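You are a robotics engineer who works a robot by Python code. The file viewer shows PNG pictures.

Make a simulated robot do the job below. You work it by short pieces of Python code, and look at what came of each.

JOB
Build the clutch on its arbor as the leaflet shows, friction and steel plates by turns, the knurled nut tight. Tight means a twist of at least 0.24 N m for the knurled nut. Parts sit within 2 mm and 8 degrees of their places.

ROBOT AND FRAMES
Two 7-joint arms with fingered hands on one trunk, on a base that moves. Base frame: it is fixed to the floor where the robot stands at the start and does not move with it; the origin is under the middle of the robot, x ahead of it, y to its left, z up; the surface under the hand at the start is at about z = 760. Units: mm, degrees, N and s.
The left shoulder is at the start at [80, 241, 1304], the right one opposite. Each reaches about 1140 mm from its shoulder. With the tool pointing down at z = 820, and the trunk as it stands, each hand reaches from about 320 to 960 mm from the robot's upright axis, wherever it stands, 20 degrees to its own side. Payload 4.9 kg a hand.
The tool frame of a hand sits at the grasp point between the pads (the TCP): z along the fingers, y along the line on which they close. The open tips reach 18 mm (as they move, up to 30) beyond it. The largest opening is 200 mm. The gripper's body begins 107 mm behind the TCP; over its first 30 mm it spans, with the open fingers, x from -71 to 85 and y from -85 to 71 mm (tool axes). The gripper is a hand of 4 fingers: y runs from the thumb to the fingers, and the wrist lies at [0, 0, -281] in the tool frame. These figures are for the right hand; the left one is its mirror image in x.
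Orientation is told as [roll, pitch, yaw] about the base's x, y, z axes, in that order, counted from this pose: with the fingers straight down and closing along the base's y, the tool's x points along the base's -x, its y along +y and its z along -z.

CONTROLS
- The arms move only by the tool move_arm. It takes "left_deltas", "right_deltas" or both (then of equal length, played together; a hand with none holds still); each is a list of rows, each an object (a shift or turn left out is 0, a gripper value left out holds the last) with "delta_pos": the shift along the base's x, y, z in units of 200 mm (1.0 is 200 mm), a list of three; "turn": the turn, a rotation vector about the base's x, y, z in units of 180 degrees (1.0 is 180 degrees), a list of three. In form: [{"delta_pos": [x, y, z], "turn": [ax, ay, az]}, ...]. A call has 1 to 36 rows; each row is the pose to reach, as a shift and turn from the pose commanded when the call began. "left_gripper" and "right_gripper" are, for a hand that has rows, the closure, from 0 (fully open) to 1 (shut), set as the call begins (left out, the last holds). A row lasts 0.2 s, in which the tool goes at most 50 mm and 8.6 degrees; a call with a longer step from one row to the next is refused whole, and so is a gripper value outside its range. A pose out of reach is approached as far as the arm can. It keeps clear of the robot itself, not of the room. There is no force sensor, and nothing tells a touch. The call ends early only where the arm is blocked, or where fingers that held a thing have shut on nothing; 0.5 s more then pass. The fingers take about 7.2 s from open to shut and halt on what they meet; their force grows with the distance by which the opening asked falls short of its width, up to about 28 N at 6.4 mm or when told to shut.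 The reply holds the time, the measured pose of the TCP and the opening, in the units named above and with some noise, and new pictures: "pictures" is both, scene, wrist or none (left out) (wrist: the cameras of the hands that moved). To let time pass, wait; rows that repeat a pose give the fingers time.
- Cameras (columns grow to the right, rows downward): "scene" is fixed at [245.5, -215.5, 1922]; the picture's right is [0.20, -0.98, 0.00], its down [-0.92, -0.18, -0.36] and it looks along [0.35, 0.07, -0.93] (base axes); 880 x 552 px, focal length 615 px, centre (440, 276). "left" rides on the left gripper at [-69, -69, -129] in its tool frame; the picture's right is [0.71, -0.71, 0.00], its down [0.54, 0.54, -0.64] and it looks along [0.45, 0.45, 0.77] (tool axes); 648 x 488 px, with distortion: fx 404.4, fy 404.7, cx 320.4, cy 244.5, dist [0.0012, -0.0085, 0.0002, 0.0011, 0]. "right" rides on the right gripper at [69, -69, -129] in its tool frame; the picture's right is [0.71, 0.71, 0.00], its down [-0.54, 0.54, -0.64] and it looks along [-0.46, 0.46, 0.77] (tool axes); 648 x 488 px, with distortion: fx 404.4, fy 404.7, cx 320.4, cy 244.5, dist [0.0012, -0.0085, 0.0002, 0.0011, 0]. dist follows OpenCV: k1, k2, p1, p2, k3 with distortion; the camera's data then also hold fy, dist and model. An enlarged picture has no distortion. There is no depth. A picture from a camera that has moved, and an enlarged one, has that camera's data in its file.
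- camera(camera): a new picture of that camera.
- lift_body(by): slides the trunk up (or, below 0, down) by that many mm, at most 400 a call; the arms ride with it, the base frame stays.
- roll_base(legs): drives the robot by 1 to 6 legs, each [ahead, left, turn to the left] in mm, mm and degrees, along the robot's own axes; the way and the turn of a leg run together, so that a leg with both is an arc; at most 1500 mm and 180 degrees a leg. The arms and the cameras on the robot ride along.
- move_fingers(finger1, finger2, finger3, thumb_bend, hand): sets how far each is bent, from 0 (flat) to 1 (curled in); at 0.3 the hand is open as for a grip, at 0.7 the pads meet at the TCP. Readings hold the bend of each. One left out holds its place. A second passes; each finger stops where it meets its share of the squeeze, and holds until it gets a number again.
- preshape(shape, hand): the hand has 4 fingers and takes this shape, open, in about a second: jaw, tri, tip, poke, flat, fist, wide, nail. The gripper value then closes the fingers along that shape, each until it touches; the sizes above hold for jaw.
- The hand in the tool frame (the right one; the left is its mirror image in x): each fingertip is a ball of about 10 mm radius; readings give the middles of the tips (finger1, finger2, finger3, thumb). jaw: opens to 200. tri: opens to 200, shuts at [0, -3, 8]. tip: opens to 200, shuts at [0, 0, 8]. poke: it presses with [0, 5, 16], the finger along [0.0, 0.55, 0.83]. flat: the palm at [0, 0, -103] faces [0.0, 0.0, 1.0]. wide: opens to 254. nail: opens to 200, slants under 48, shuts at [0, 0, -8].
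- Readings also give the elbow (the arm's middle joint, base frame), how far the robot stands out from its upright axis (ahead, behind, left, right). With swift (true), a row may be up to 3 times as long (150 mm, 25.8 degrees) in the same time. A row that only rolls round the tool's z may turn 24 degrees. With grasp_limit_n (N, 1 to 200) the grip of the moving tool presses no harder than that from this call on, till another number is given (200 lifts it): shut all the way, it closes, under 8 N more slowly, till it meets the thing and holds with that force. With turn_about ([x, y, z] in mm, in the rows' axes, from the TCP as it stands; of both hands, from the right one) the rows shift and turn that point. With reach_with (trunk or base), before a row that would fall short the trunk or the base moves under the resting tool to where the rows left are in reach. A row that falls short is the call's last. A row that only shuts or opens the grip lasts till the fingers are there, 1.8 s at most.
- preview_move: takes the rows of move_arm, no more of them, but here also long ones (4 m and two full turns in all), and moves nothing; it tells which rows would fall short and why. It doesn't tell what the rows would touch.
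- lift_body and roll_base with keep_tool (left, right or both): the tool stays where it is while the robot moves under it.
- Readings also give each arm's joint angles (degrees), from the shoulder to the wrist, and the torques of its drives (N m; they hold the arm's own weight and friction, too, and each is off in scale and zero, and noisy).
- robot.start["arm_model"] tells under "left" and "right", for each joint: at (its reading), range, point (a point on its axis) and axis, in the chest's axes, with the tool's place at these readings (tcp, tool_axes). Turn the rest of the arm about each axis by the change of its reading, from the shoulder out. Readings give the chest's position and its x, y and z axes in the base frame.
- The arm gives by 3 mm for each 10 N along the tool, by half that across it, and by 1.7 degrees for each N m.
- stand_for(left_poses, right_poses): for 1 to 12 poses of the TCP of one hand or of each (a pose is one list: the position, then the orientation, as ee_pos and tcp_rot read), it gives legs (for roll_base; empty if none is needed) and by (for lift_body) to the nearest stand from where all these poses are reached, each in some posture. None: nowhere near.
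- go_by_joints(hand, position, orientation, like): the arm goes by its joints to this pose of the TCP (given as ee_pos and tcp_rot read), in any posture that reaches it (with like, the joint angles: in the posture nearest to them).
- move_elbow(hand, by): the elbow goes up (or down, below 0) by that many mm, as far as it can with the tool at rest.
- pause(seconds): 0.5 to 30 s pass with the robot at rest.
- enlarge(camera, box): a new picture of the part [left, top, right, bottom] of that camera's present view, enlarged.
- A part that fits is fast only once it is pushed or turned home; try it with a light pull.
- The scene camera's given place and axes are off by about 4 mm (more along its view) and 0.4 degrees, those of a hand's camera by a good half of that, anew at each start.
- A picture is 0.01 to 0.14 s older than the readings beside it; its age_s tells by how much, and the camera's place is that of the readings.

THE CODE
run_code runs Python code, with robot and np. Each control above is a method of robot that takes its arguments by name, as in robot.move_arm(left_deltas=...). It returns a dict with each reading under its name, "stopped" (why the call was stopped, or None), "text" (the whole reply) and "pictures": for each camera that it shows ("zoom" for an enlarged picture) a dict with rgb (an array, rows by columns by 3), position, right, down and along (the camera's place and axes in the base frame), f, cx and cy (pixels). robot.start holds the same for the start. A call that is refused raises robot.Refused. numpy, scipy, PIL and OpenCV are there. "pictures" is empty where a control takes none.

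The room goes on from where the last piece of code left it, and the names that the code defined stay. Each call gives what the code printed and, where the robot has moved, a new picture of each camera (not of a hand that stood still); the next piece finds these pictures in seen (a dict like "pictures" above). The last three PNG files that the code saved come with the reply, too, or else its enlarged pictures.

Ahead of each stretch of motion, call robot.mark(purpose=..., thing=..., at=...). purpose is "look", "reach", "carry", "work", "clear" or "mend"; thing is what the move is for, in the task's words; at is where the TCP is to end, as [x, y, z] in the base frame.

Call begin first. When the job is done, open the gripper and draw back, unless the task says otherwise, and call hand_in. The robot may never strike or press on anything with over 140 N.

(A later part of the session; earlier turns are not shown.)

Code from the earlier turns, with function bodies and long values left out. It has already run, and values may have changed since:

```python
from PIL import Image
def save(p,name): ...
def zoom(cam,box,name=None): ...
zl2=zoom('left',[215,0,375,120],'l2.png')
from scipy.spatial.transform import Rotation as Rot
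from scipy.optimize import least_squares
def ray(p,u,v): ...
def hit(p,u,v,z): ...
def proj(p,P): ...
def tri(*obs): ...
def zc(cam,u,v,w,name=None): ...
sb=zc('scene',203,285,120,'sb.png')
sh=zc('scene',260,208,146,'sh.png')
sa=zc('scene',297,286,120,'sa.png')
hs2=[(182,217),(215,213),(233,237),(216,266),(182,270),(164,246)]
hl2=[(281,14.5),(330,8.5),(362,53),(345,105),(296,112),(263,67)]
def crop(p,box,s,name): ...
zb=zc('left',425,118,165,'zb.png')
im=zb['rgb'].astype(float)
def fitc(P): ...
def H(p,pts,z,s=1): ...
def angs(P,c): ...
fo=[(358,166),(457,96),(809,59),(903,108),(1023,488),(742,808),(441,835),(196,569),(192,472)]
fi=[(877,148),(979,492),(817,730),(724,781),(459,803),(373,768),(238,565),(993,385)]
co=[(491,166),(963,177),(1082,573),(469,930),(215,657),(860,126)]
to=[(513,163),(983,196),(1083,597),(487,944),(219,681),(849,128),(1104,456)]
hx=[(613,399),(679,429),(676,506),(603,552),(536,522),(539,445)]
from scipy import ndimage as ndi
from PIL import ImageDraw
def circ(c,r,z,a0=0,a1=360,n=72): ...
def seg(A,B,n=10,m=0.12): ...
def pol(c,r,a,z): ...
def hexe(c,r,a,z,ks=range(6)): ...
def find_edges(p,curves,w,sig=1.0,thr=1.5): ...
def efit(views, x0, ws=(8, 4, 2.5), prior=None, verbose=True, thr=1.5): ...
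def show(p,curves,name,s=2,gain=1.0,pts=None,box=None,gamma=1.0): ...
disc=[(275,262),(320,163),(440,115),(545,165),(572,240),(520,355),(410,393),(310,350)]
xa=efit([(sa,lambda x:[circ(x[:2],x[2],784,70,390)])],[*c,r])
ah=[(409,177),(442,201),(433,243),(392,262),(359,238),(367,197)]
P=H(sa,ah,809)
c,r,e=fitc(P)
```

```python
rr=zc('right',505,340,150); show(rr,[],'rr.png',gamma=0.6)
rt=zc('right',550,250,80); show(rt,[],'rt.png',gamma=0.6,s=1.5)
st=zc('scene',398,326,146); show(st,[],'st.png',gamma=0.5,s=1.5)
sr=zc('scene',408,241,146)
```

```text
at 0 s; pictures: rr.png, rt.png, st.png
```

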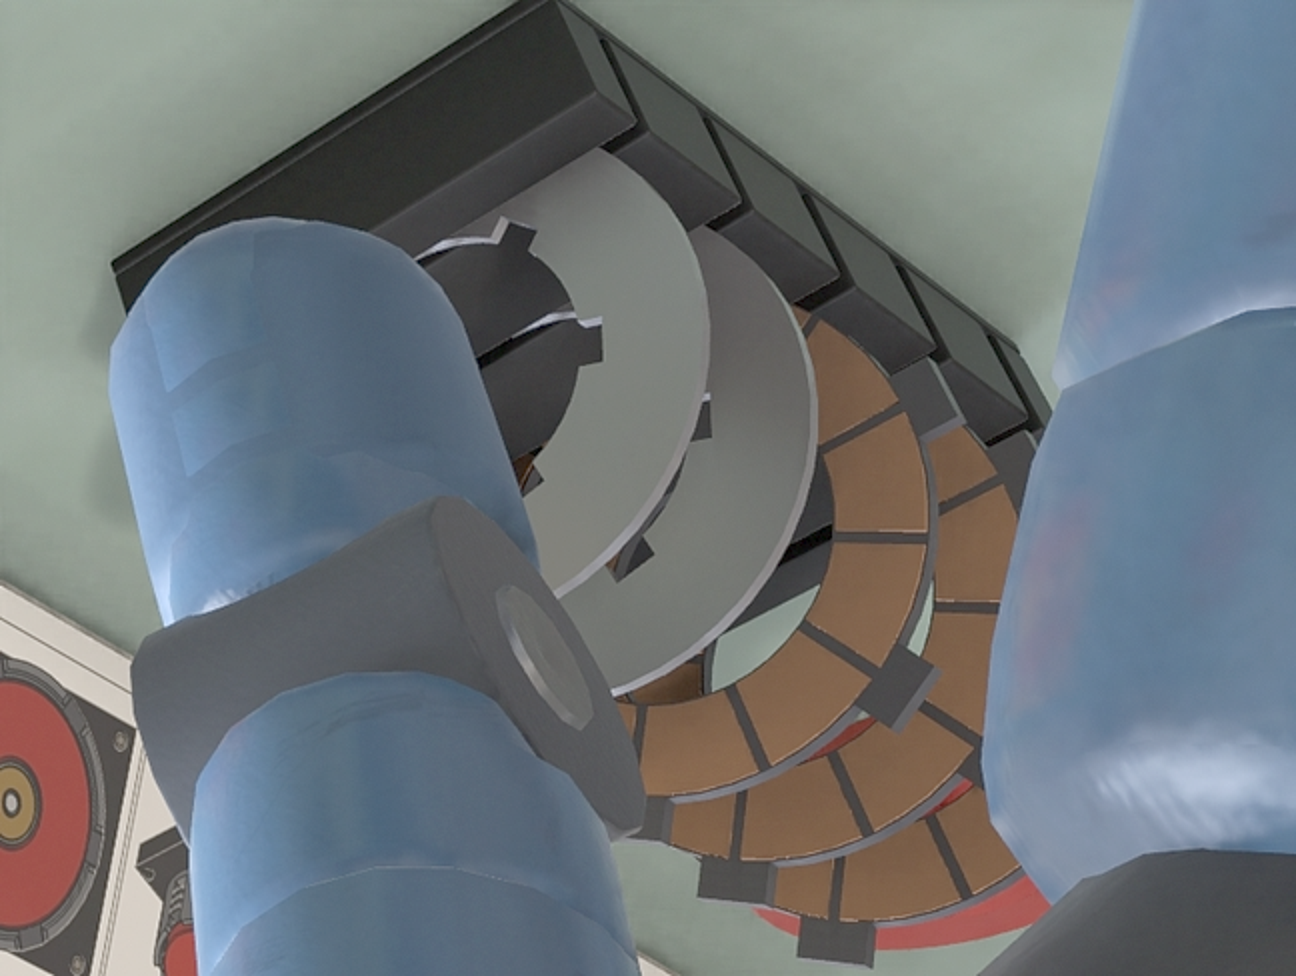

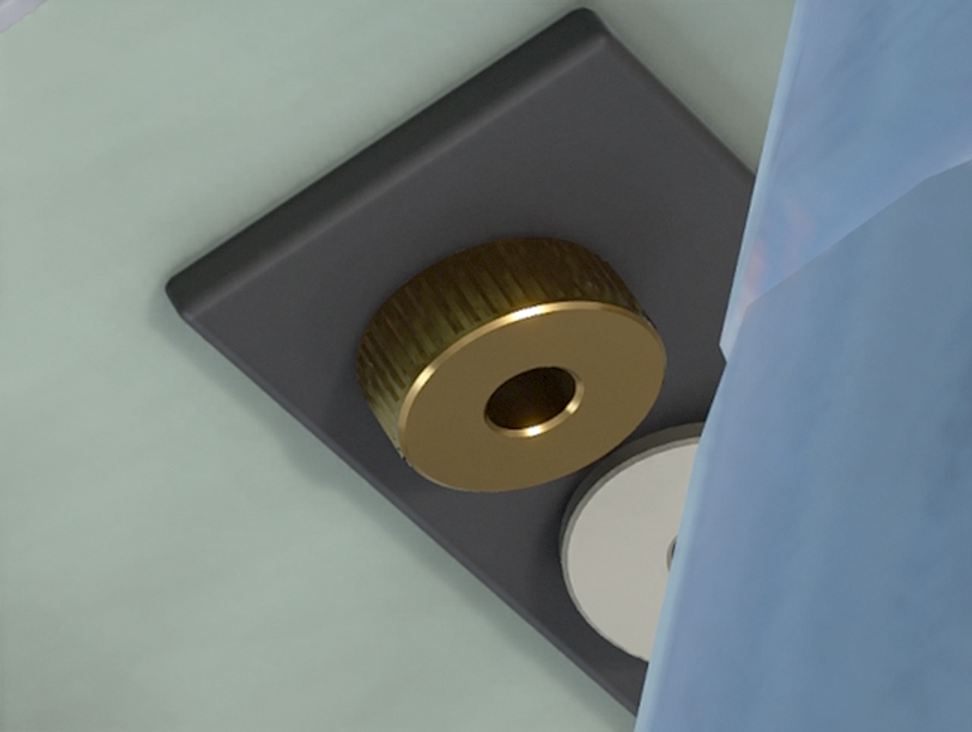

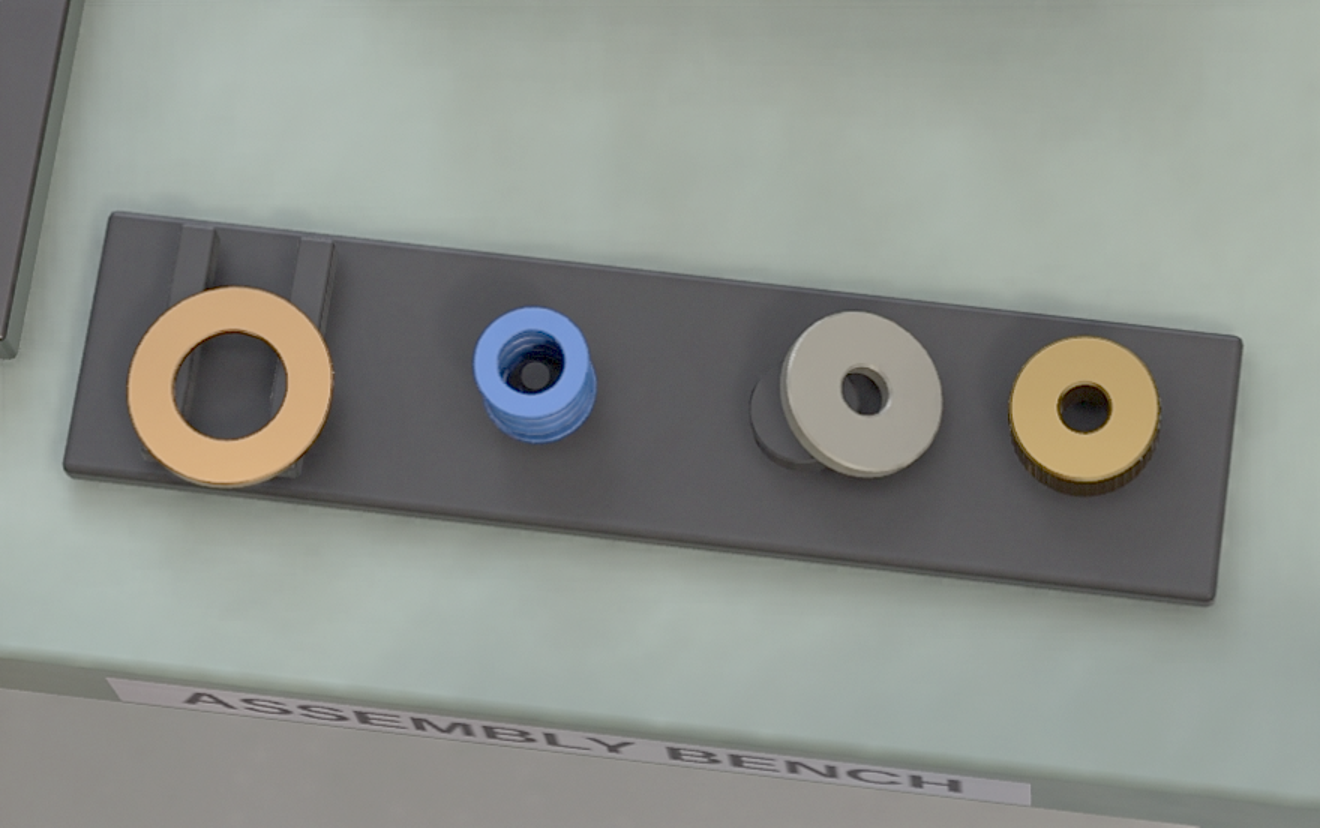

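```python
print('rack top corner',tri((sr,686,469),(rr,594/2,90/2)))
print('tab',tri((sr,414,290),(rr,935/2,672/2)),tri((sr,415,243),(rr,895/2,730/2)))
for z in (786,788,790):
    P=H(sr,[(686,469),(719,169),(262,122),(158,411)],z); print(P); print(np.degrees(np.arctan2(*(P[1]-P[0])[[1,0]])),np.degrees(np.arctan2(*(P[3]-P[0])[[1,0]])))
print(hit(sr,683,498,760),hit(sr,168,443,760))
print('nut',tri((st,1085/1.5,408/1.5),(rt,533/1.5,401/1.5)))
print('washer',tri((st,862/1.5,391/1.5),(rt,706/1.5,553/1.5)))
for n,q,z in (('thrust',[(127,386),(232,286),(332,382),(230,483)],774),('thrust in',[(174,386),(233,329),(288,383),(230,440)],774),('spring',[(473,361),(531,306),(588,361),(530,416)],785),('spring in',[(497,361),(531,329),(564,361),(530,393)],785),('washer',[(780,392),(862,311),(942,392),(861,471)],775),('washer in',[(840,391),(864,367),(889,391),(864,415)],775),('nut',[(1010,408),(1086,336),(1160,408),(1085,481)],780),('nut in',[(1058,408),(1085,383),(1112,408),(1085,434)],780)):
    print(n,fitc(H(st,q,z,1.5)))
for n,q,z in (('hub fl',[(65,285),(235,134),(371,255),(205,404),(110,185),(330,345)],763),('hub boss',[(117,250),(230,176),(281,235),(170,313),(250,297),(150,187)],784),('red',[(511,305),(675,158),(815,280),(652,431)],768),('red boss',[(600,282),(660,228),(715,278),(655,333)],780),('red hole',[(640,278),(656,263),(673,278),(656,293)],780)):
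    print(n,fitc(H(sh,q,z)))
P=H(sh,hs2,784); c,r,e=fitc(P); print('hub hex',c,r,angs(P,c)%60)
P=H(zl2,hl2,784); c,r,e=fitc(P); print('hub hex L',c,r,angs(P,c)%60)
print(fitc(H(zl2,[(101,20),(150,185),(325,269),(480,190),(532,30)],763)))
P=H(zl2,[(318,207),(351,204),(222,165),(200,137)],784); print(np.linalg.norm(P[:,:2]-c,axis=1),angs(P,c)%60)
```

```text
rack top corner (array([ 676.8 , -147.48,  791.34]), [0.56, 0.56])
tab (array([687.33, -58.6 , 872.76]), [0.3, 0.3]) (array([699.46, -56.47, 879.06]), [0.41, 0.41])
[[ 678.23 -147.21  786.  ]
 [ 787.47 -137.44  786.  ]
 [ 774.47   18.65  786.  ]
 [ 664.33   27.95  786.  ]]
5.107403943150343 94.53792374040397
[[ 677.47 -147.33  788.  ]
 [ 786.52 -137.58  788.  ]
 [ 773.54   18.24  788.  ]
 [ 663.59   27.52  788.  ]]
5.107403943150336 94.53792374040395
[[ 676.71 -147.45  790.  ]
 [ 785.56 -137.72  790.  ]
 [ 772.61   17.83  790.  ]
 [ 662.85   27.09  790.  ]]
5.107403943150355 94.53792374040395
[ 677.71 -146.64  760.  ] [663.27  27.42 760.  ]
nut (array([ 573.22, -160.14,  782.58]), [1.0, 1.0])
washer (array([ 569.29, -112.28,  777.23]), [1.15, 1.15])
thrust (array([544.04,  21.39]), np.float64(22.014565207391712), np.float64(0.010412485512875566))
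thrust in (array([544.02,  21.06]), np.float64(12.318142441200584), np.float64(0.08412497775378826))
spring (array([558.68, -42.53]), np.float64(12.232146990871549), np.float64(0.022534765186767825))
spring in (array([558.65, -42.54]), np.float64(7.121232889882316), np.float64(0.018431609389596627))
washer (array([ 568.79, -112.08]), np.float64(17.612458079154838), np.float64(0.22907545061389006))
washer in (array([ 568.85, -112.83]), np.float64(5.305243493476587), np.float64(0.048078307363488934))
nut (array([ 572.9 , -160.21]), np.float64(16.03236694017318), np.float64(0.02785053364058926))
nut in (array([ 572.83, -160.22]), np.float64(5.705665366273527), np.float64(0.05710106679317974))
hub fl (array([741.79, 349.42]), np.float64(52.869685359622935), np.float64(0.2751640410034404))
hub boss (array([740.19, 348.55]), np.float64(28.166890503258667), np.float64(0.7524491542157207))
red (array([760.25, 192.04]), np.float64(52.72687634400412), np.float64(0.11007506714992081))
red boss (array([759.07, 191.03]), np.float64(19.963390723302684), np.float64(0.2209652043423668))
red hole (array([759.84, 191.61]), np.float64(5.733976695867282), np.float64(0.053610800269343))
hub hex [740.76 348.71] 11.798171198037108 [47.44 50.2  49.83 48.54 49.76 49.63]
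hub hex L [738.86 357.49] 11.791415623891604 [50.73 52.24 53.26 53.32 52.43 50.86]
(array([738.91, 358.35]), np.float64(53.00360349596564), np.float64(0.7458732173052942))
[32.07 32.41 32.32 32.42] [14.77 29.47 29.05 15.07]
at 0 s; pictures: none, as the robot has not moved
```

```python
ry=np.radians(4.8); ex=np.array([np.cos(ry),np.sin(ry),0]); ey=np.array([-np.sin(ry),np.cos(ry),0]); ez=np.array([0,0,1.])
R0=np.array([676.8,-147.5,760.])
def hitp(p,u,v,P0,n):
    o,d=ray(p,u,v); return o+d*((P0-o)@n)/(d@n)
for u,v in [(641,462),(627,461),(535,453),(521,452),(428,441),(417,439),(321,431),(311,428),(213,420),(202,417)]:
    print(round((hit(sr,u,v,791)-R0)@ey,1),end=' ')
print()
for u,v,z in [(645,260,869),(655,260,869),(530,250,869),(541,250,869),(408,265,875),(419,265,875),(293,255,875),(304,255,875),(181,245,875),(192,245,875)]:
    print(round((hit(sr,u,v,z)-R0)@ey,1),end=' ')
print()
def inplane(p,pts,off,s=2):
    P=np.array([hitp(p,u/s,v/s,R0+ey*off,ey) for u,v in pts])-R0
    return np.c_[P@ex,P@ez]
Q=inplane(rr,[(600,149),(660,195),(697,270),(703,350),(685,440),(640,520),(590,568),(556,590)],16.5); c,r,e=fitc(Q); print('steel',c,r,e)
Q=inplane(rr,[(505,220),(537,232),(527,253),(560,282),(602,324),(602,361),(579,365),(560,425),(533,465),(542,480)],16.5); print(np.linalg.norm(Q-c,axis=1),angs(Q,c))
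Q=inplane(rr,[(815,315),(895,398),(927,530),(915,610),(770,768),(680,795)],88.); c,r,e=fitc(Q); print('fric',c,r,e)
Q=inplane(rr,[(820,447),(834,535),(803,625),(733,687),(640,705)],88.); print(fitc(Q),np.linalg.norm(Q-c,axis=1))
Q=inplane(rr,[(900,644),(935,668),(890,726),(858,704),(928,357),(955,415),(925,432),(665,835),(668,799)],88.5); print(np.linalg.norm(Q-c,axis=1),angs(Q,c))
```

```text
14.9 19.5 49.8 54.4 85.2 88.9 120.6 124.0 156.5 160.2 
18.0 14.9 54.0 50.6 90.4 87.0 126.3 122.9 161.3 157.9 
steel [54.41 57.97] 52.2975907609481 0.292344447499593
[32.82 32.33 27.77 27.56 32.09 31.88 27.23 27.38 28.01 31.73] [-131.42 -145.58 -146.75 -168.31  166.85  153.26  152.37  126.65  107.94  106.81]
fric [55.16 62.05] 53.390349834715614 0.42792570761094273
(array([55.01, 62.04]), np.float64(35.22442105263868), np.float64(0.2245153036912443)) [35.57 34.97 35.41 35.41 35.01]
[53.75 61.91 61.23 53.71 62.18 61.44 55.05 60.6  53.59] [ 127.96  126.7   114.02  113.24 -172.67  174.61  173.74   67.48   68.09]
at 0 s; pictures: none, as the robot has not moved
```

```python
RD=np.diag([-1.,1,-1])
def RM(rpy): return Rot.from_euler('xyz',rpy,degrees=True).as_matrix()@RD
def RPY(R): return Rot.from_matrix(R@RD).as_euler('xyz',degrees=True)
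def Rz(a): return Rot.from_euler('z',a,degrees=True).as_matrix()
def Rv(v): return Rot.from_rotvec(np.radians(np.array(v,float))).as_matrix()
def down(yaw): return RM([0,0,yaw])
cmd={h:[np.array(robot.start[h+'_ee_pos'],float),RM([0,0,0])] for h in ('left','right')}
LOG=[]; last=robot.start
def path(h,wps,v=40.,w=7.5,n=None,blend=25.,start=None):
    # wps: list of (pos,R or None); corners are rounded, speed eases in and out
    P=[(start or cmd[h])[0]];Rs=[(start or cmd[h])[1]]
    for p,R in wps: P.append(np.array(p,float)); Rs.append(Rs[-1] if R is None else R)
    L=[max(np.linalg.norm(P[i+1]-P[i])/v,np.degrees(Rot.from_matrix(Rs[i+1]@Rs[i].T).magnitude())/w,1e-3) for i in range(len(wps))]
    S=np.r_[0,np.cumsum(L)]; T=S[-1]
    def at(s):
        s=min(max(s,0),T); i=min(np.searchsorted(S,s,side='right')-1,len(L)-1); t=(s-S[i])/L[i]
        return P[i]*(1-t)+P[i+1]*t, Rot.from_rotvec(Rot.from_matrix(Rs[i+1]@Rs[i].T).as_rotvec()*t).as_matrix()@Rs[i]
    N=n or max(1,int(np.ceil(T+(1.2 if T>1 else 0))))
    sp=np.ones(N)
    if N>=3: sp[0]=0.5; sp[-1]=0.35
    ss=np.cumsum(sp)/sp.sum()*T; out=[]
    for s in ss:
        b=min(blend/v,s,T-s)
        q=[at(s+d) for d in np.linspace(-b,b,7)]
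        out.append((np.mean([a for a,_ in q],0),Rot.from_matrix(np.array([a for _,a in q])).mean().as_matrix()))
    return out
def rows(h,poses):
    p0,Q0=cmd[h]
    return [{'delta_pos':[float(a) for a in (p-p0)/200],'turn':[float(a) for a in Rot.from_matrix(R@Q0.T).as_rotvec()/np.pi]} for p,R in poses]
def report(r,hs):
    for h in hs:
        print(h,'cmd',cmd[h][0],RPY(cmd[h][1]),'| read',r[h+'_ee_pos'],r[h+'_tcp_rot'],'gap',r[h+'_finger_gap'],'bend',r[h+'_bend'])
        print('   tips',r[h+'_fingertips'],'\n   q',r[h+'_joint angles'],'tq',r[h+'_joint torques'])
    print('t',r['time_s'],'stopped',r['stopped'])
def play(L=None,R=None,lg=None,rg=None,quiet=False,**kw):
    global last
    a={}
    if L and R:
        n=max(len(L),len(R)); L=L+[L[-1]]*(n-len(L)); R=R+[R[-1]]*(n-len(R))
    if L: a['left_deltas']=rows('left',L)
    if R: a['right_deltas']=rows('right',R)
    if lg is not None: a['left_gripper']=float(lg)
    if rg is not None: a['right_gripper']=float(rg)
    r=robot.move_arm(**a,**kw); last=r
    hs=[h for h,x in (('left',L),('right',R)) if x]
    for h,x in (('left',L),('right',R)):
        if x: cmd[h]=[x[-1][0].copy(),x[-1][1].copy()]
    if r['stopped']: print('STOPPED',r['text'])
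    LOG.append(({h:[cmd[h][0].copy(),cmd[h][1].copy()] for h in cmd},{k:v for k,v in r.items() if k!='pictures'}))
    if not quiet: report(r,hs)
    return r
def G(gap): return 1-gap/200.
def prev(h,poses): 
    r=robot.preview_move(**{h+'_deltas':rows(h,poses)}); print(r['text'])
prev('left',[(np.array([561,333,860.]),down(6)),(np.array([561,333,800.]),down(6)),(np.array([561,333,930.]),down(6)),(np.array([598,153,930.]),down(-8.5)),(np.array([598,153,820.]),down(-8.5)),(np.array([573,-160,800.]),down(-8.5))])
for yw in (-45,0,45):
    Rh=Rz(4.8)@Rv([-90,0,0])@down(yw)
    print(yw,Rh[:,2])
    prev('left',[(np.array([598,153,930.]),down(yw)),(np.array([680,60,980.]),Rh)])
p=robot.start['pictures']['scene']
print('leaflet',hit(p,247,170,760),hit(p,443,189,760),hit(p,452,115,760),[hit(p,451,46,z) for z in (950,1000,1050)])
```

```text
every row is in reach
left fingertips at the last pose, as now bent (base frame): [[679.0, -175.0, 793.0], [587.0, -50.0, 793.0], [462.0, -142.0, 793.0], [554.0, -267.0, 793.0]]
-45 [ 0.08 -1.   -0.  ]
every row is in reach
left fingertips at the last pose, as now bent (base frame): [[756.0, 60.0, 1059.0], [756.0, 60.0, 903.0], [601.0, 47.0, 903.0], [601.0, 47.0, 1059.0]]
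0 [ 0.08 -1.   -0.  ]
every row is in reach
left fingertips at the last pose, as now bent (base frame): [[788.0, 63.0, 981.0], [678.0, 53.0, 871.0], [569.0, 44.0, 981.0], [678.0, 53.0, 1091.0]]
45 [ 0.08 -1.   -0.  ]
left hand would fall short: row 1, 2 (row 1: joint 6, 7 at its end (1 is at the shoulder); short by 100.0 mm and 16.0 degrees; another posture of the arm reaches the last pose; with reach_with the robot looks for a place from which the rows are in reach)
left fingertips at the last pose, as now bent (base frame): [[756.0, 60.0, 903.0], [601.0, 47.0, 903.0], [601.0, 47.0, 1059.0], [756.0, 60.0, 1059.0]]
leaflet [837.49 328.25 760.  ] [874.68 -96.81 760.  ] [1062.98  -80.28  760.  ] [array([1087.7,  -70. ,  950. ]), array([1044.37,  -77.48, 1000.  ]), array([1001.05,  -84.97, 1050.  ])]
at 0 s; pictures: scene
```

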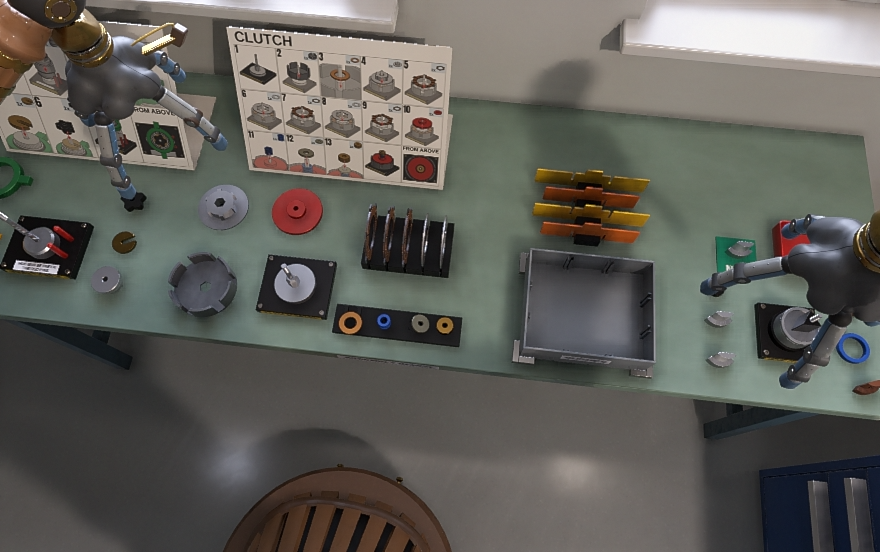

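```python
CAL=[]  # pictures for camera calibration
s0_screw=zc('left',534,52,108); s0_hub=zl2; s0_b=zb
s0_misc=zc('left',295,208,130)
robot.mark(purpose='reach',thing='clutch basket',at=[560.7,333.5,800])
r=play(L=path('left',[([560.7,333.5,900],down(6)),([560.7,333.5,845],None)]),lg=G(150))
```

```text
left cmd [560.7 333.5 845. ] [0. 0. 6.] | read [558.8, 334.7, 845.0] [0.2, -0.2, 5.9] gap 145.7 bend [0.4, 0.4, 0.4, 0.42]
   tips [[-84.5, -0.1, 7.8], [-0.8, 82.9, 8.4], [84.5, -0.2, 7.9], [-0.5, -84.2, 8.6]] 
   q [70.9, 69.5, -100.7, 118.0, 66.7, -90.5, 144.9] tq [-1.91, 24.83, 12.88, 7.04, -0.07, 0.12, 0.05]
t 2.5 stopped None
at 2 s; pictures: scene, left, 031_zoom.png, 032_zoom.png
```

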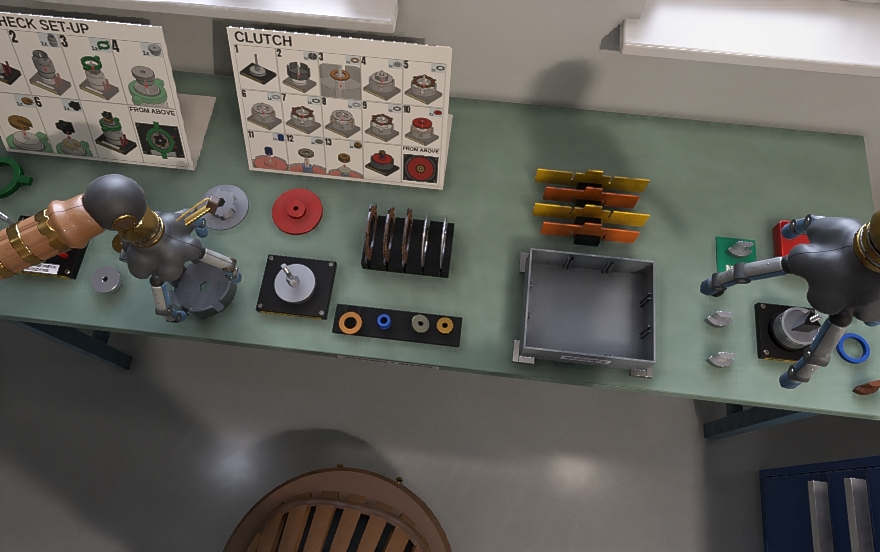

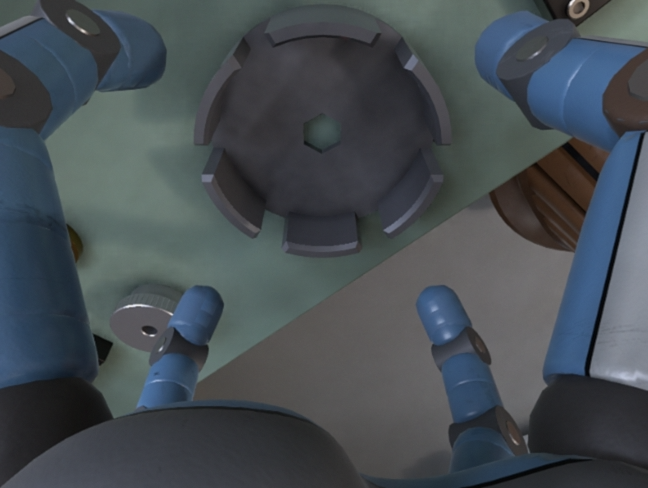

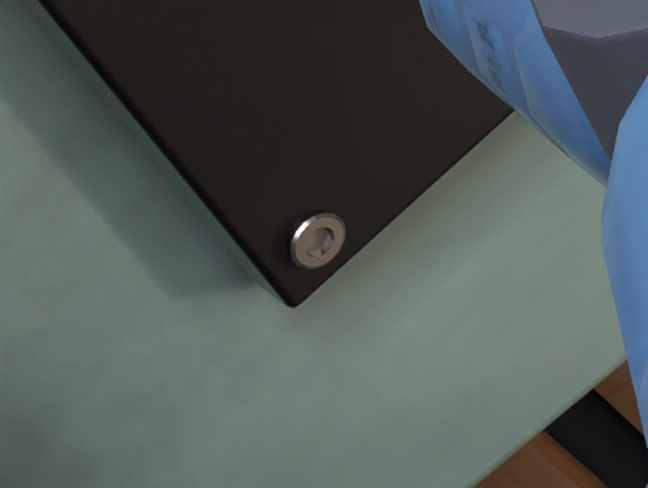

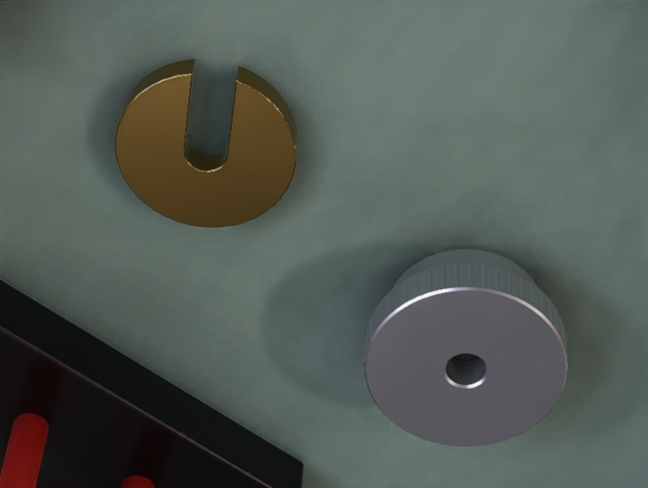

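```python
def PR(x): return Rot.from_rotvec(np.radians([x[3],x[4],0])).as_matrix()@Rz(x[5])
def tf(x,C): return C@PR(x).T+np.array(x[:3])
def itf(x,P): return (P-np.array(x[:3]))@PR(x)
O=(0,0)
def hexd(P): # distance measure across flats, flats face 0,60,..
    return np.max([abs(P[...,0]*np.cos(a)+P[...,1]*np.sin(a)) for a in np.radians([0,60,120])],0)
def amod(P): return abs((np.degrees(np.arctan2(P[...,1],P[...,0]))+30)%60-30)
# basket frame: z=0 at the bottom, slots and hex flats at 0,60,...
def basket_c(d):
    Ro,Ri,Ht,Hf,rh,sa_=d; C=[]
    for k in range(6):
        a=60*k
        C.append(circ(O,Ro,Ht,a+12,a+48,14)); C.append(circ(O,Ro,0,a+2,a+58,16)); C.append(circ(O,Ro,Hf,a-5.5,a+5.5,6)); C.append(circ(O,Ri,Hf,a+11,a+49,10))
        for sg in (-1,1):
            for R in (Ro,Ri):
                b=a+sg*np.degrees(np.arcsin(sa_/R)); C.append(seg(pol(O,R,b,Hf),pol(O,R,b,Ht-3),8))
            for z in (Hf,Ht-3): C.append(seg(pol(O,Ri,a+sg*np.degrees(np.arcsin(sa_/Ri)),z),pol(O,Ro,a+sg*np.degrees(np.arcsin(sa_/Ro)),z),4,0.2))
    return C+hexe(O,rh,30,Hf)
def basket_in(P,d):
    Ro,Ri,Ht,Hf,rh,sa_=d; r=np.hypot(P[...,0],P[...,1]); z=P[...,2]; e=0.15
    return (r<Ro-e)&(z>e)&(((z<Hf-e)&(hexd(P)>rh*.866+e))|((r>Ri+e)&(z<Ht-e)&(r*np.sin(np.radians(amod(P)))>sa_+e)))
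def fmask(p):
    if '_fm' not in p:
        a=ndi.gaussian_filter(p['rgb'].astype(float),(1.5,1.5,0))+3
        m=(a[...,2]>1.55*a[...,0])&(a[...,1]>1.2*a[...,0])&(a[...,2]<2.1*a[...,1])&(a[...,2]>45)
        p['_fm']=ndi.binary_dilation(ndi.binary_opening(m,iterations=3),iterations=6)
    return p['_fm']
def visible(p,C,solids):
    d=np.array(p['position'])-C; d/=np.linalg.norm(d,axis=1)[:,None]
    S=C[:,None,:]+d[:,None,:]*np.arange(0.5,130,0.6)[None,:,None]
    ok=np.ones(len(C),bool)
    for f in solids: ok&=~f(S).any(1)
    return ok
def mfit(views,x0,ws=(8,4,2.5),prior=None,verbose=True,thr=1.2,fm=True):
    # views: (picture or fn(x)->picture, curves(x), solids(x))
    x=np.array(x0,float); gp=lambda p,x:(p(x) if callable(p) else p)
    for w in ws:
        E=[]
        for p_,fn,so in views:
            p=gp(p_,x); Cs=fn(x); e=find_edges(p,Cs,w,thr=thr); A=np.vstack(Cs)
            q,n,ok=[np.concatenate([a[i] for a in e]) for i in range(3)]
            ok&=visible(p,A,so(x))
            if fm:
                m=fmask(p); ok&=~m[np.clip(q[:,1].astype(int),0,m.shape[0]-1),np.clip(q[:,0].astype(int),0,m.shape[1]-1)]
            E.append((q[ok],n[ok],ok))
        def res(x):
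            R=[((proj(gp(p_,x),np.vstack(fn(x))[ok])-q)*n).sum(1) for (p_,fn,so),(q,n,ok) in zip(views,E)]
            if prior is not None: R.append(np.atleast_1d(prior(x)))
            return np.concatenate(R)
        s=least_squares(lambda d:res(x+d),np.zeros(len(x)),loss='cauchy',f_scale=max(0.5,w/5),diff_step=None,max_nfev=25); x=x+s.x
    r=res(x)
    if verbose:
        try: sd=np.sqrt(np.diag(np.linalg.inv(s.jac.T@s.jac)))*max(0.3,1.48*np.median(abs(r)))
        except Exception: sd=None
        print('fit',x,'n',len(r),'med',round(float(np.median(abs(r))),2),'\n  sd',sd)
    return x
def vshow(p,Cs,solids,name,**kw):
    A=np.vstack(Cs); show(p,[A[visible(p,A,solids)]],name,**kw)
b1=zc('left',324,135,360)
DB=[62,56,36,4,11.85,7.85]
fb=lambda x:[tf(x,C) for C in basket_c([62,*x[6:11]])]
sbk=lambda x:[lambda S:basket_in(itf(x,S),[62,*x[6:11]])]
x1=mfit([(b1,fb,sbk)],[560.7,333.5,760,0,0,50.9,*DB[1:]],ws=(12,8,4,2.5))
x0_=mfit([(zb,fb,sbk)],[560.7,333.5,760,0,0,50.9,*DB[1:]],ws=(8,4,2.5))
xs_=mfit([(sb,fb,sbk)],[562.3,326.3,760,0,0,50.9,*DB[1:]],ws=(8,4,2.5))
vshow(b1,fb(x1),sbk(x1),'o.png',gamma=0.7)
print(b1['position'])
```

```text
Traceback (most recent call last):
  File "code15", line 60, in <module>
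    b1=zc('left',324,135,360)
  File "code5", line 33, in zc
    return zoom(cam,[u-w/2,v-h/2,u+w/2,v+h/2],name)
  File "code1", line 7, in zoom
    r=robot.enlarge(camera=cam,box=box)
Refused: -0.5555555555555429 is not a number from 0 to 488
at 2 s; pictures: none, as the robot has not moved
```

```python
def zc(cam,u,v,w,name=None):
    W,Hh=(880,552) if cam=='scene' else (648,488)
    w=min(w,W); h=w*Hh/W; u=min(max(u,w/2),W-w/2); v=min(max(v,h/2),Hh-h/2)
    return zoom(cam,[max(0,float(u-w/2)),max(0,float(v-h/2)),min(W,float(u+w/2)),min(Hh,float(v+h/2))],name)
b1=zc('left',324,135,360)
DB=[62,56,36,4,11.85,7.85]
fb=lambda x:[tf(x,C) for C in basket_c([62,*x[6:11]])]
sbk=lambda x:[lambda S:basket_in(itf(x,S),[62,*x[6:11]])]
import time; t0=time.time()
x1=mfit([(b1,fb,sbk)],[560.7,333.5,760,0,0,50.9,*DB[1:]],ws=(12,8,4,2.5))
x0_=mfit([(zb,fb,sbk)],[560.7,333.5,760,0,0,50.9,*DB[1:]],ws=(8,4,2.5))
xs_=mfit([(sb,fb,sbk)],[562.3,326.3,760,0,0,50.9,*DB[1:]],ws=(8,4,2.5))
vshow(b1,fb(x1),sbk(x1),'o.png',gamma=0.7)
print(b1['position'], time.time()-t0)
```

```text
fit [559.12 334.18 758.37   0.24  -0.1   50.87  55.77  37.69   4.59  11.98   7.98] n 421 med 0.03 
  sd [0.02 0.01 0.19 0.03 0.03 0.01 0.01 0.18 0.17 0.02 0.01]
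fit [560.37 333.81 757.38   0.25  -0.16  50.81  55.75  37.97   4.87  12.     7.98] n 450 med 0.06 
  sd [0.04 0.01 0.12 0.02 0.03 0.01 0.02 0.08 0.07 0.02 0.01]
fit [563.08 327.38 757.15  -0.32  -0.08  50.35  55.75  37.9    4.93  11.96   7.99] n 426 med 0.05 
  sd [0.05 0.09 0.21 0.03 0.02 0.01 0.02 0.06 0.05 0.01 0.01]
[634.4 272.7 973.5] 3.0045928955078125
at 2 s; pictures: o.png
```

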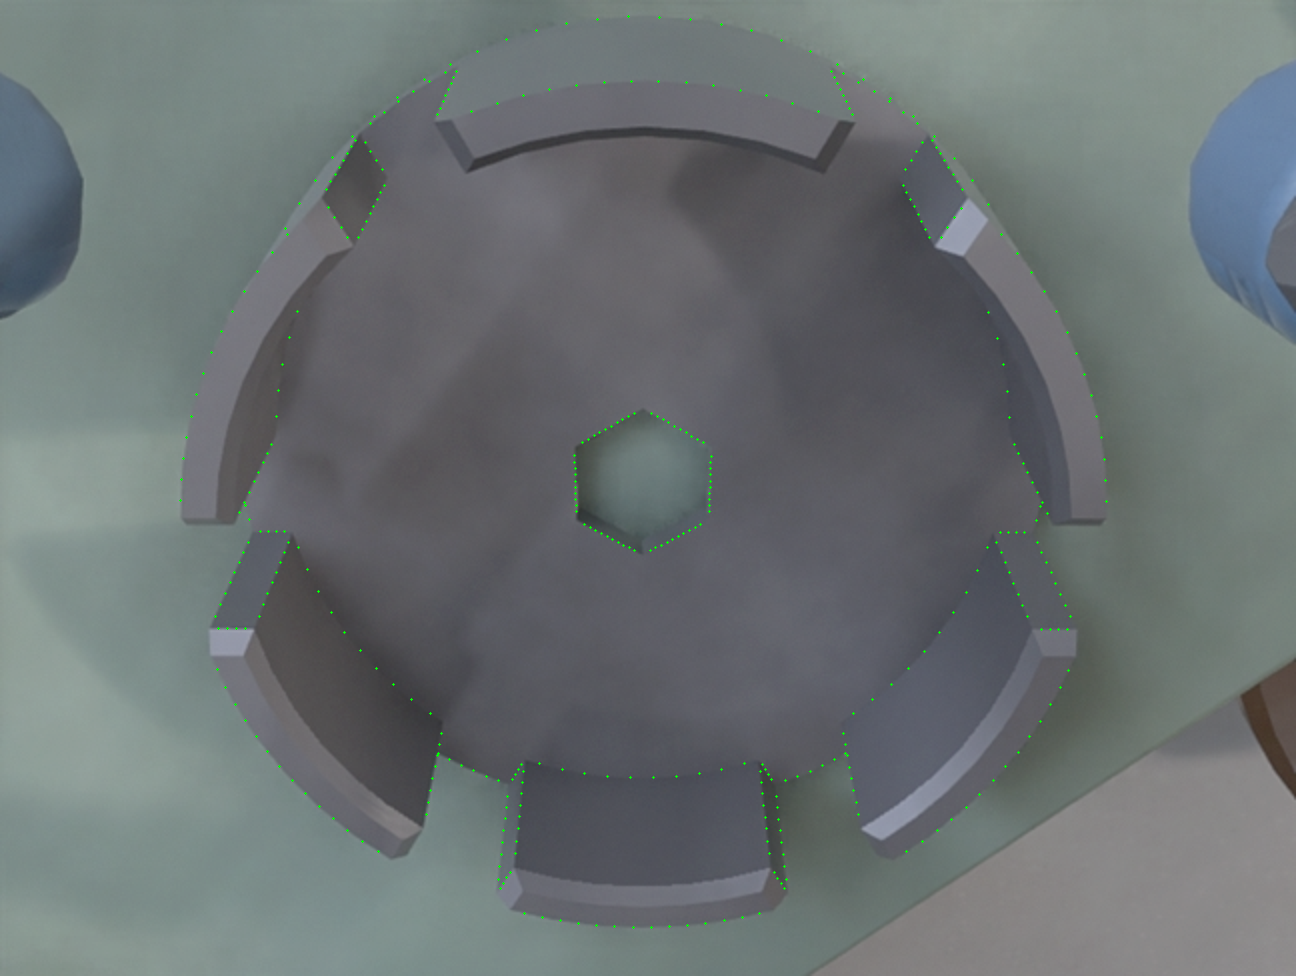

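```python
def find_edges(p,curves,w,sig=0.8,thr=1.5):
    key='_g%g'%sig
    if key not in p: p[key]=ndi.gaussian_filter(p['rgb'].astype(float),(sig,sig,0))
    im=p[key]; Hh,W=im.shape[:2]; out=[]
    for C in curves:
        uv=proj(p,C); t=np.gradient(uv,axis=0); t/=np.linalg.norm(t,axis=1)[:,None]+1e-9; n=np.c_[-t[:,1],t[:,0]]
        s=np.arange(-w-2,w+2.01,0.25); S=uv[:,None,:]+n[:,None,:]*s[None,:,None]; v=0
        for o in (-2,-1,0,1,2):
            Q=S+o*t[:,None,:]
            v=v+np.stack([ndi.map_coordinates(im[...,k],[Q[...,1],Q[...,0]],order=1,mode='nearest') for k in range(3)],-1)/5
        g=np.linalg.norm(ndi.gaussian_filter1d(v,2.5,axis=1,order=1,mode='nearest'),axis=2)*4
        pk=np.zeros_like(g); pk[:,1:-1]=g[:,1:-1]*((g[:,1:-1]>=g[:,2:])&(g[:,1:-1]>g[:,:-2])); pk[:,abs(s)>w]=0
        i=np.clip((pk*np.exp(-0.5*(s/(w*0.8))**2)).argmax(1),1,len(s)-2); k=np.arange(len(i))
        a,b,c=g[k,i-1],g[k,i],g[k,i+1]; d=np.clip(0.5*(a-c)/(a-2*b+c-1e-9),-1,1)*0.25
        ok=(pk[k,i]>thr)&(uv[:,0]>4)&(uv[:,0]<W-5)&(uv[:,1]>4)&(uv[:,1]<Hh-5)
        out.append((uv+n*(s[i]+d)[:,None],n,ok))
    return out
x1=mfit([(b1,fb,sbk)],x1,ws=(3,2)); x0_=mfit([(zb,fb,sbk)],x0_,ws=(3,2)); xs_=mfit([(sb,fb,sbk)],xs_,ws=(3,2))
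def stay(h,n=1): return [(cmd[h][0].copy(),cmd[h][1].copy())]*n
r=play(L=path('left',[([560.9,333.3,792],None)],v=25))
r=play(L=stay('left'),lg=G(110))
```

```text
fit [559.13 334.18 758.33   0.24  -0.12  50.86  55.76  37.74   4.65  11.99   7.97] n 422 med 0.12 
  sd [0.02 0.01 0.18 0.03 0.03 0.01 0.01 0.17 0.16 0.02 0.01]
fit [560.37 333.81 757.38   0.23  -0.17  50.82  55.75  37.95   4.88  12.01   7.96] n 451 med 0.13 
  sd [0.04 0.01 0.12 0.02 0.03 0.01 0.02 0.08 0.07 0.02 0.01]
fit [563.13 327.45 756.94  -0.32  -0.08  50.34  55.75  37.98   4.99  11.97   7.97] n 433 med 0.12 
  sd [0.05 0.09 0.21 0.03 0.02 0.01 0.02 0.06 0.06 0.01 0.01]
left cmd [560.9 333.3 792. ] [0. 0. 6.] | read [558.8, 333.0, 793.4] [0.2, -0.2, 5.9] gap 145.7 bend [0.4, 0.4, 0.4, 0.42]
   tips [[-84.5, -0.1, 7.8], [-0.8, 82.9, 8.4], [84.5, -0.2, 7.9], [-0.5, -84.2, 8.6]] 
   q [71.1, 66.6, -105.2, 114.6, 62.2, -86.9, 143.3] tq [-1.32, 23.24, 12.26, 7.86, -0.05, 0.08, 0.11]
t 4.3 stopped None
left cmd [560.9 333.3 792. ] [0. 0. 6.] | read [558.8, 335.5, 791.6] [0.1, -0.2, 5.9] gap 117.6 bend [0.47, 0.47, 0.46, 0.46]
   tips [[-66.8, -1.0, 7.2], [-0.2, 66.9, 8.2], [68.7, -0.8, 8.2], [0.6, -69.9, 8.0]] 
   q [71.2, 66.6, -105.2, 114.6, 62.2, -86.8, 143.2] tq [-3.43, 22.24, 13.09, 8.82, -0.1, 0.57, 0.11]
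t 5.7 stopped None
at 6 s; pictures: scene, left
```

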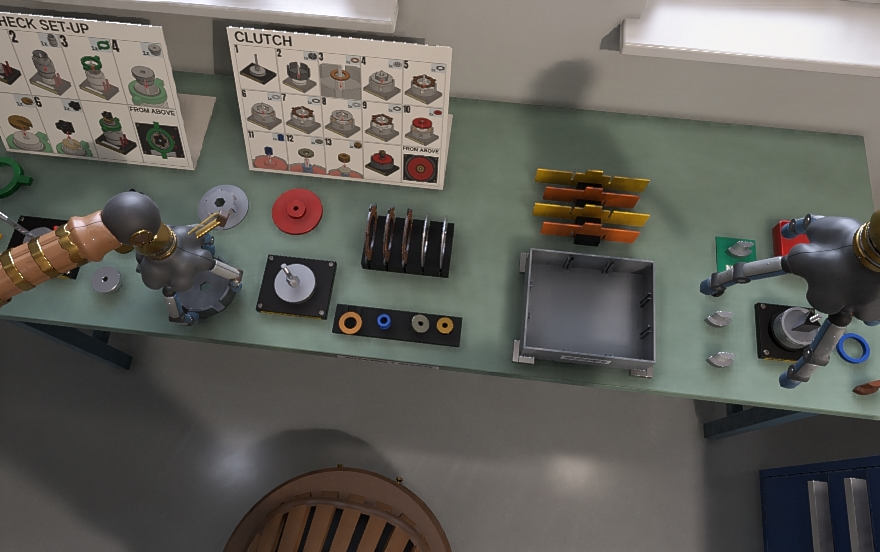

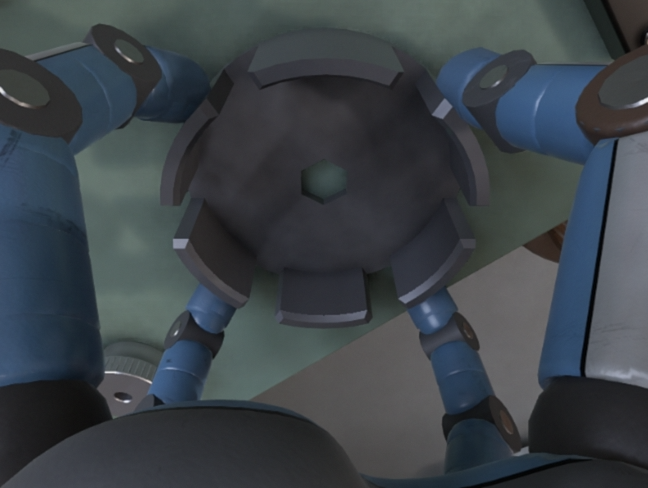

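```python
DB=[62,55.75,38,5,11.98,7.97]
BC=basket_c(DB)
def fit_part(p,Cs,inside,x0,extra=[],ws=(8,4,2),prior=None,**kw):
    ps=p if isinstance(p,list) else [p]
    return mfit([(q,lambda x:[tf(x,C) for C in Cs],lambda x:[lambda S:inside(itf(x,S))]+extra) for q in ps],x0,ws=ws,prior=prior,**kw)
BI=lambda P:basket_in(P,DB)
b2=zc('left',324,180,420)
xb2=fit_part(b2,BC,BI,x1[:6]); print(b2['position'])
# arbor: z=0 at disc top
def arbor_c(d):
    rh,hh,rc,hc,rs,hs_,rt_=d
    C=[circ(O,39.75,-0.15,0,360,90)]+hexe(O,rh,30,0)+hexe(O,rh,30,hh)+hexe(O,rc,30,hc)+[seg(pol(O,rh,30+60*k,0),pol(O,rh,30+60*k,hh),8) for k in range(6)]+[circ(O,rt_,hs_,0,360,30)]
    return C
def sil(x,p,r,z0,z1,n=14):
    c=itf(x,np.array(p['position'])); a=np.degrees(np.arctan2(c[1],c[0])); b=np.degrees(np.arccos(min(1,r/np.hypot(c[0],c[1]))))
    return [tf(x,seg(pol(O,r,a+s*b,z0),pol(O,r,a+s*b,z1),n,0.03)) for s in (-1,1)]
def arbor_in(P,d):
    rh,hh,rc,hc,rs,hs_,rt_=d; r=np.hypot(P[...,0],P[...,1]); z=P[...,2]; e=0.2
    return ((r<39.5)&(z<-0.4)&(z>-14))|((z>=-1)&(z<hc-e)&(hexd(P)<.866*np.interp(z,[hh,hc],[rh,rc])-e))|((r<np.interp(z,[hs_-1.2,hs_],[rs,rt_])-e)&(z>0)&(z<hs_-e))
fa=lambda x:[tf(x,C) for C in arbor_c(x[6:])]+sil(x,sa,x[10],x[9]+2,x[11]-3)
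sar=lambda x:[lambda S:arbor_in(itf(x,S),x[6:])]
xas=mfit([(sa,fa,sar)],[599.46,146.96,784,-.32,-.08,36.5,11.55,25,8.3,28,5,90,4.2],ws=(5,3,2),prior=lambda x:[(x[3]+.32)*50,(x[4]+.08)*50,(x[2]-783)*3],fm=False)
vshow(sa,fa(xas),sar(xas),'o.png',s=3,box=[250,90,600,420])
print(hit(sa,657,524,757),hit(sa,651,508,769),hit(sa,651,508,772))
```

```text
fit [558.66 332.58 760.08   0.04  -0.02  50.84] n 391 med 0.15 
  sd [0.01 0.01 0.02 0.02 0.02 0.01]
[634.1 273.2 922.7]
fit [600.62 148.37 780.92  -0.32  -0.2   34.52  11.67  26.88   8.1   29.98   4.78  90.49   4.01] n 298 med 0.14 
  sd [0.11 0.12 0.35 0.01 0.02 0.11 0.01 0.07 0.02 0.07 0.02 0.09 0.02]
[544.99  72.41 757.  ] [545.9   72.17 769.  ] [545.11  71.42 772.  ]
at 6 s; pictures: o.png
```

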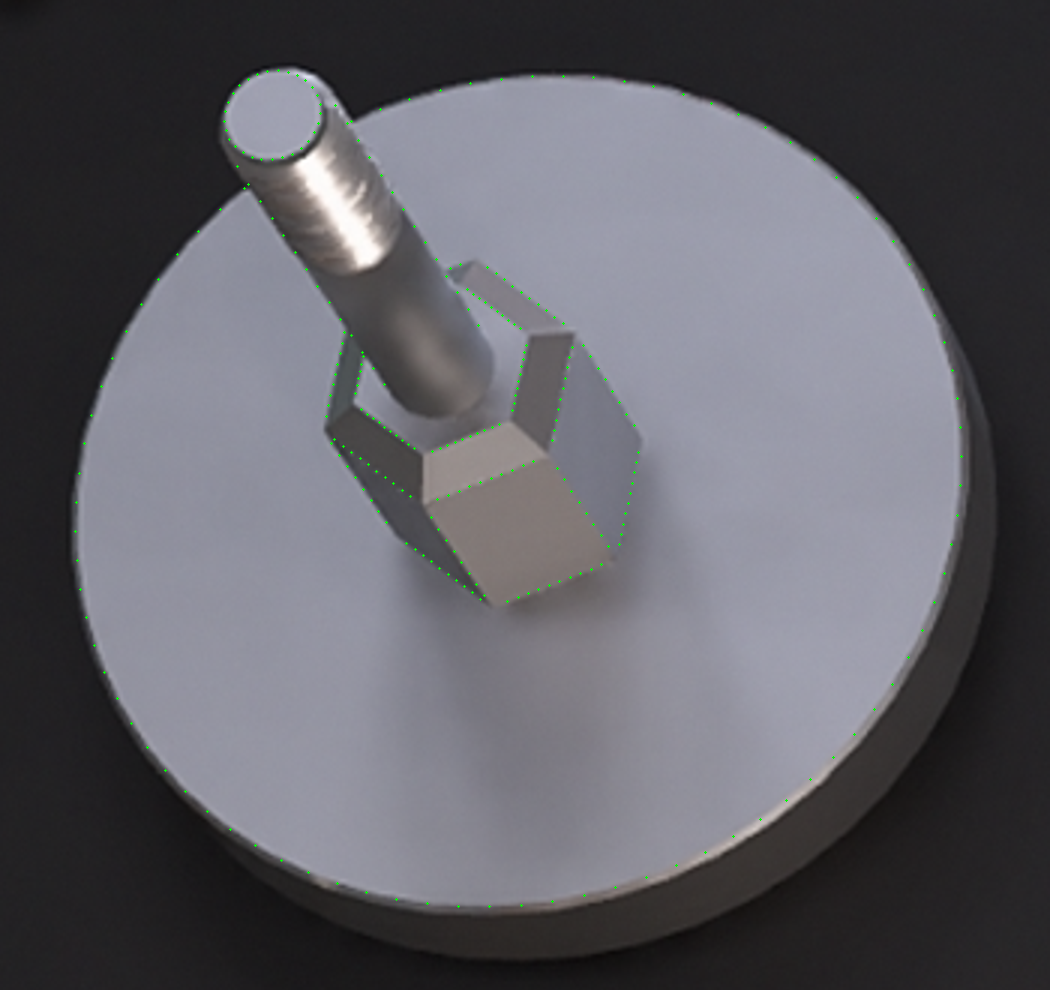

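```python
def nomA(h):
    s=1 if h=='left' else -1
    al=np.array([s*.4553,.4553,.7651]); al/=np.linalg.norm(al); ri=np.array([1,-s,0.])/np.sqrt(2); dn=np.cross(al,ri)
    return np.c_[ri,dn,al]
MNT={'left':[np.array([-69.,-69,-129]),nomA('left')],'right':[np.array([69.,-69,-129]),nomA('right')]}
print(nomA('left').T,nomA('right').T)
def recam(p,h=None,pose=None,mnt=None):
    h=h or p['hand']; pose=pose or p['cmd']; m,A=mnt or MNT[h]
    q=dict(p); q['hand']=h; q['cmd']=pose; q.setdefault('raw',{k:p[k] for k in ('position','right','down','along')})
    q['position']=pose[0]+pose[1]@m; B=pose[1]@A; q['right'],q['down'],q['along']=B.T
    return q
def hz(h,u=324,v=244,w=648):
    return recam(zc(h,u,v,w),h,[cmd[h][0].copy(),cmd[h][1].copy()])
def hzat(h,P,size):
    base=dict(robot.start['pictures'][h]); q=recam(base,h,cmd[h]); u,v=proj(q,P)[0]
    d=(np.array(P)-q['position'])@q['along']
    return hz(h,u,v,max(60,size*404/d*648/488))
def intool(x,pose): return pose[1].T@(np.array(x[:3])-pose[0]), pose[1].T@PR(x)
def toX(p,R):
    z=R[:,2]; ax=np.cross([0,0,1.],z); s=np.linalg.norm(ax); rv=ax/s*np.arctan2(s,z[2]) if s>1e-9 else np.zeros(3)
    M=Rot.from_rotvec(-rv).as_matrix()@R
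    return np.r_[p,np.degrees(rv[:2]),np.degrees(np.arctan2(M[1,0],M[0,0]))]
def held(g,pose): return toX(pose[0]+pose[1]@g[0],pose[1]@g[1])
def poseFor(g,x): R=PR(x)@g[1].T; return np.array(x[:3])-R@g[0],R
b1c=recam(b1,'left',[np.array([560.7,333.5,845.]),down(6)]); xb1=fit_part(b1c,BC,BI,[561,333.6,758.5,0,0,51])
b0c=recam(zb,'left',[np.array(robot.start['left_ee_pos']),down(0)]); xb0=fit_part(b0c,BC,BI,[561,333.6,758.5,0,0,51])
b2c=recam(b2,'left',[c.copy() for c in cmd['left']]); xb2=fit_part(b2c,BC,BI,[561,331.6,758.5,0,0,51])
fing1=hz('left')
gB=intool(xb2,cmd['left'])
p,R=poseFor(gB,[599.6,154.4,884,xb2[3],xb2[4],xb1[5]-15.8]); print(p,RPY(R))
robot.mark(purpose='carry',thing='clutch basket',at=[float(p[0]),float(p[1]),817])
r=play(L=path('left',[([560.9,333.3,860],None),([570,290,932],None),(p+[0,0,14],R),(p,R)],v=32))
```

```text
[[ 0.71 -0.71  0.  ]
 [ 0.54  0.54 -0.64]
 [ 0.46  0.46  0.77]] [[ 0.71  0.71  0.  ]
 [-0.54  0.54 -0.64]
 [-0.46  0.46  0.77]]
fit [560.4  332.67 758.61   0.03   0.07  50.97] n 422 med 0.13 
  sd [0.01 0.01 0.03 0.02 0.02 0.01]
fit [560.56 333.96 758.3    0.16  -0.14  50.86] n 451 med 0.14 
  sd [0.03 0.01 0.05 0.02 0.02 0.01]
fit [561.08 331.33 758.5    0.1    0.02  50.94] n 391 med 0.15 
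  sd [0.01 0.01 0.02 0.02 0.02 0.01]
[599.98 156.34 917.5 ] [-0.01  0.03 -9.77]
left cmd [599.98 156.34 917.5 ] [-0.01  0.03 -9.77] | read [598.7, 157.5, 917.7] [-0.1, 0.1, -9.5] gap 117.6 bend [0.47, 0.47, 0.46, 0.46]
   tips [[-66.8, -1.0, 7.2], [-0.6, 66.4, 8.4], [68.7, -0.8, 8.2], [0.6, -69.9, 8.0]] 
   q [47.1, 72.9, -91.8, 115.4, 73.8, -95.6, 148.1] tq [-2.68, 27.03, 16.03, 6.53, -0.11, 0.1, -0.01]
t 8.3 stopped None
at 8 s; pictures: scene, left, 040_zoom.png
```

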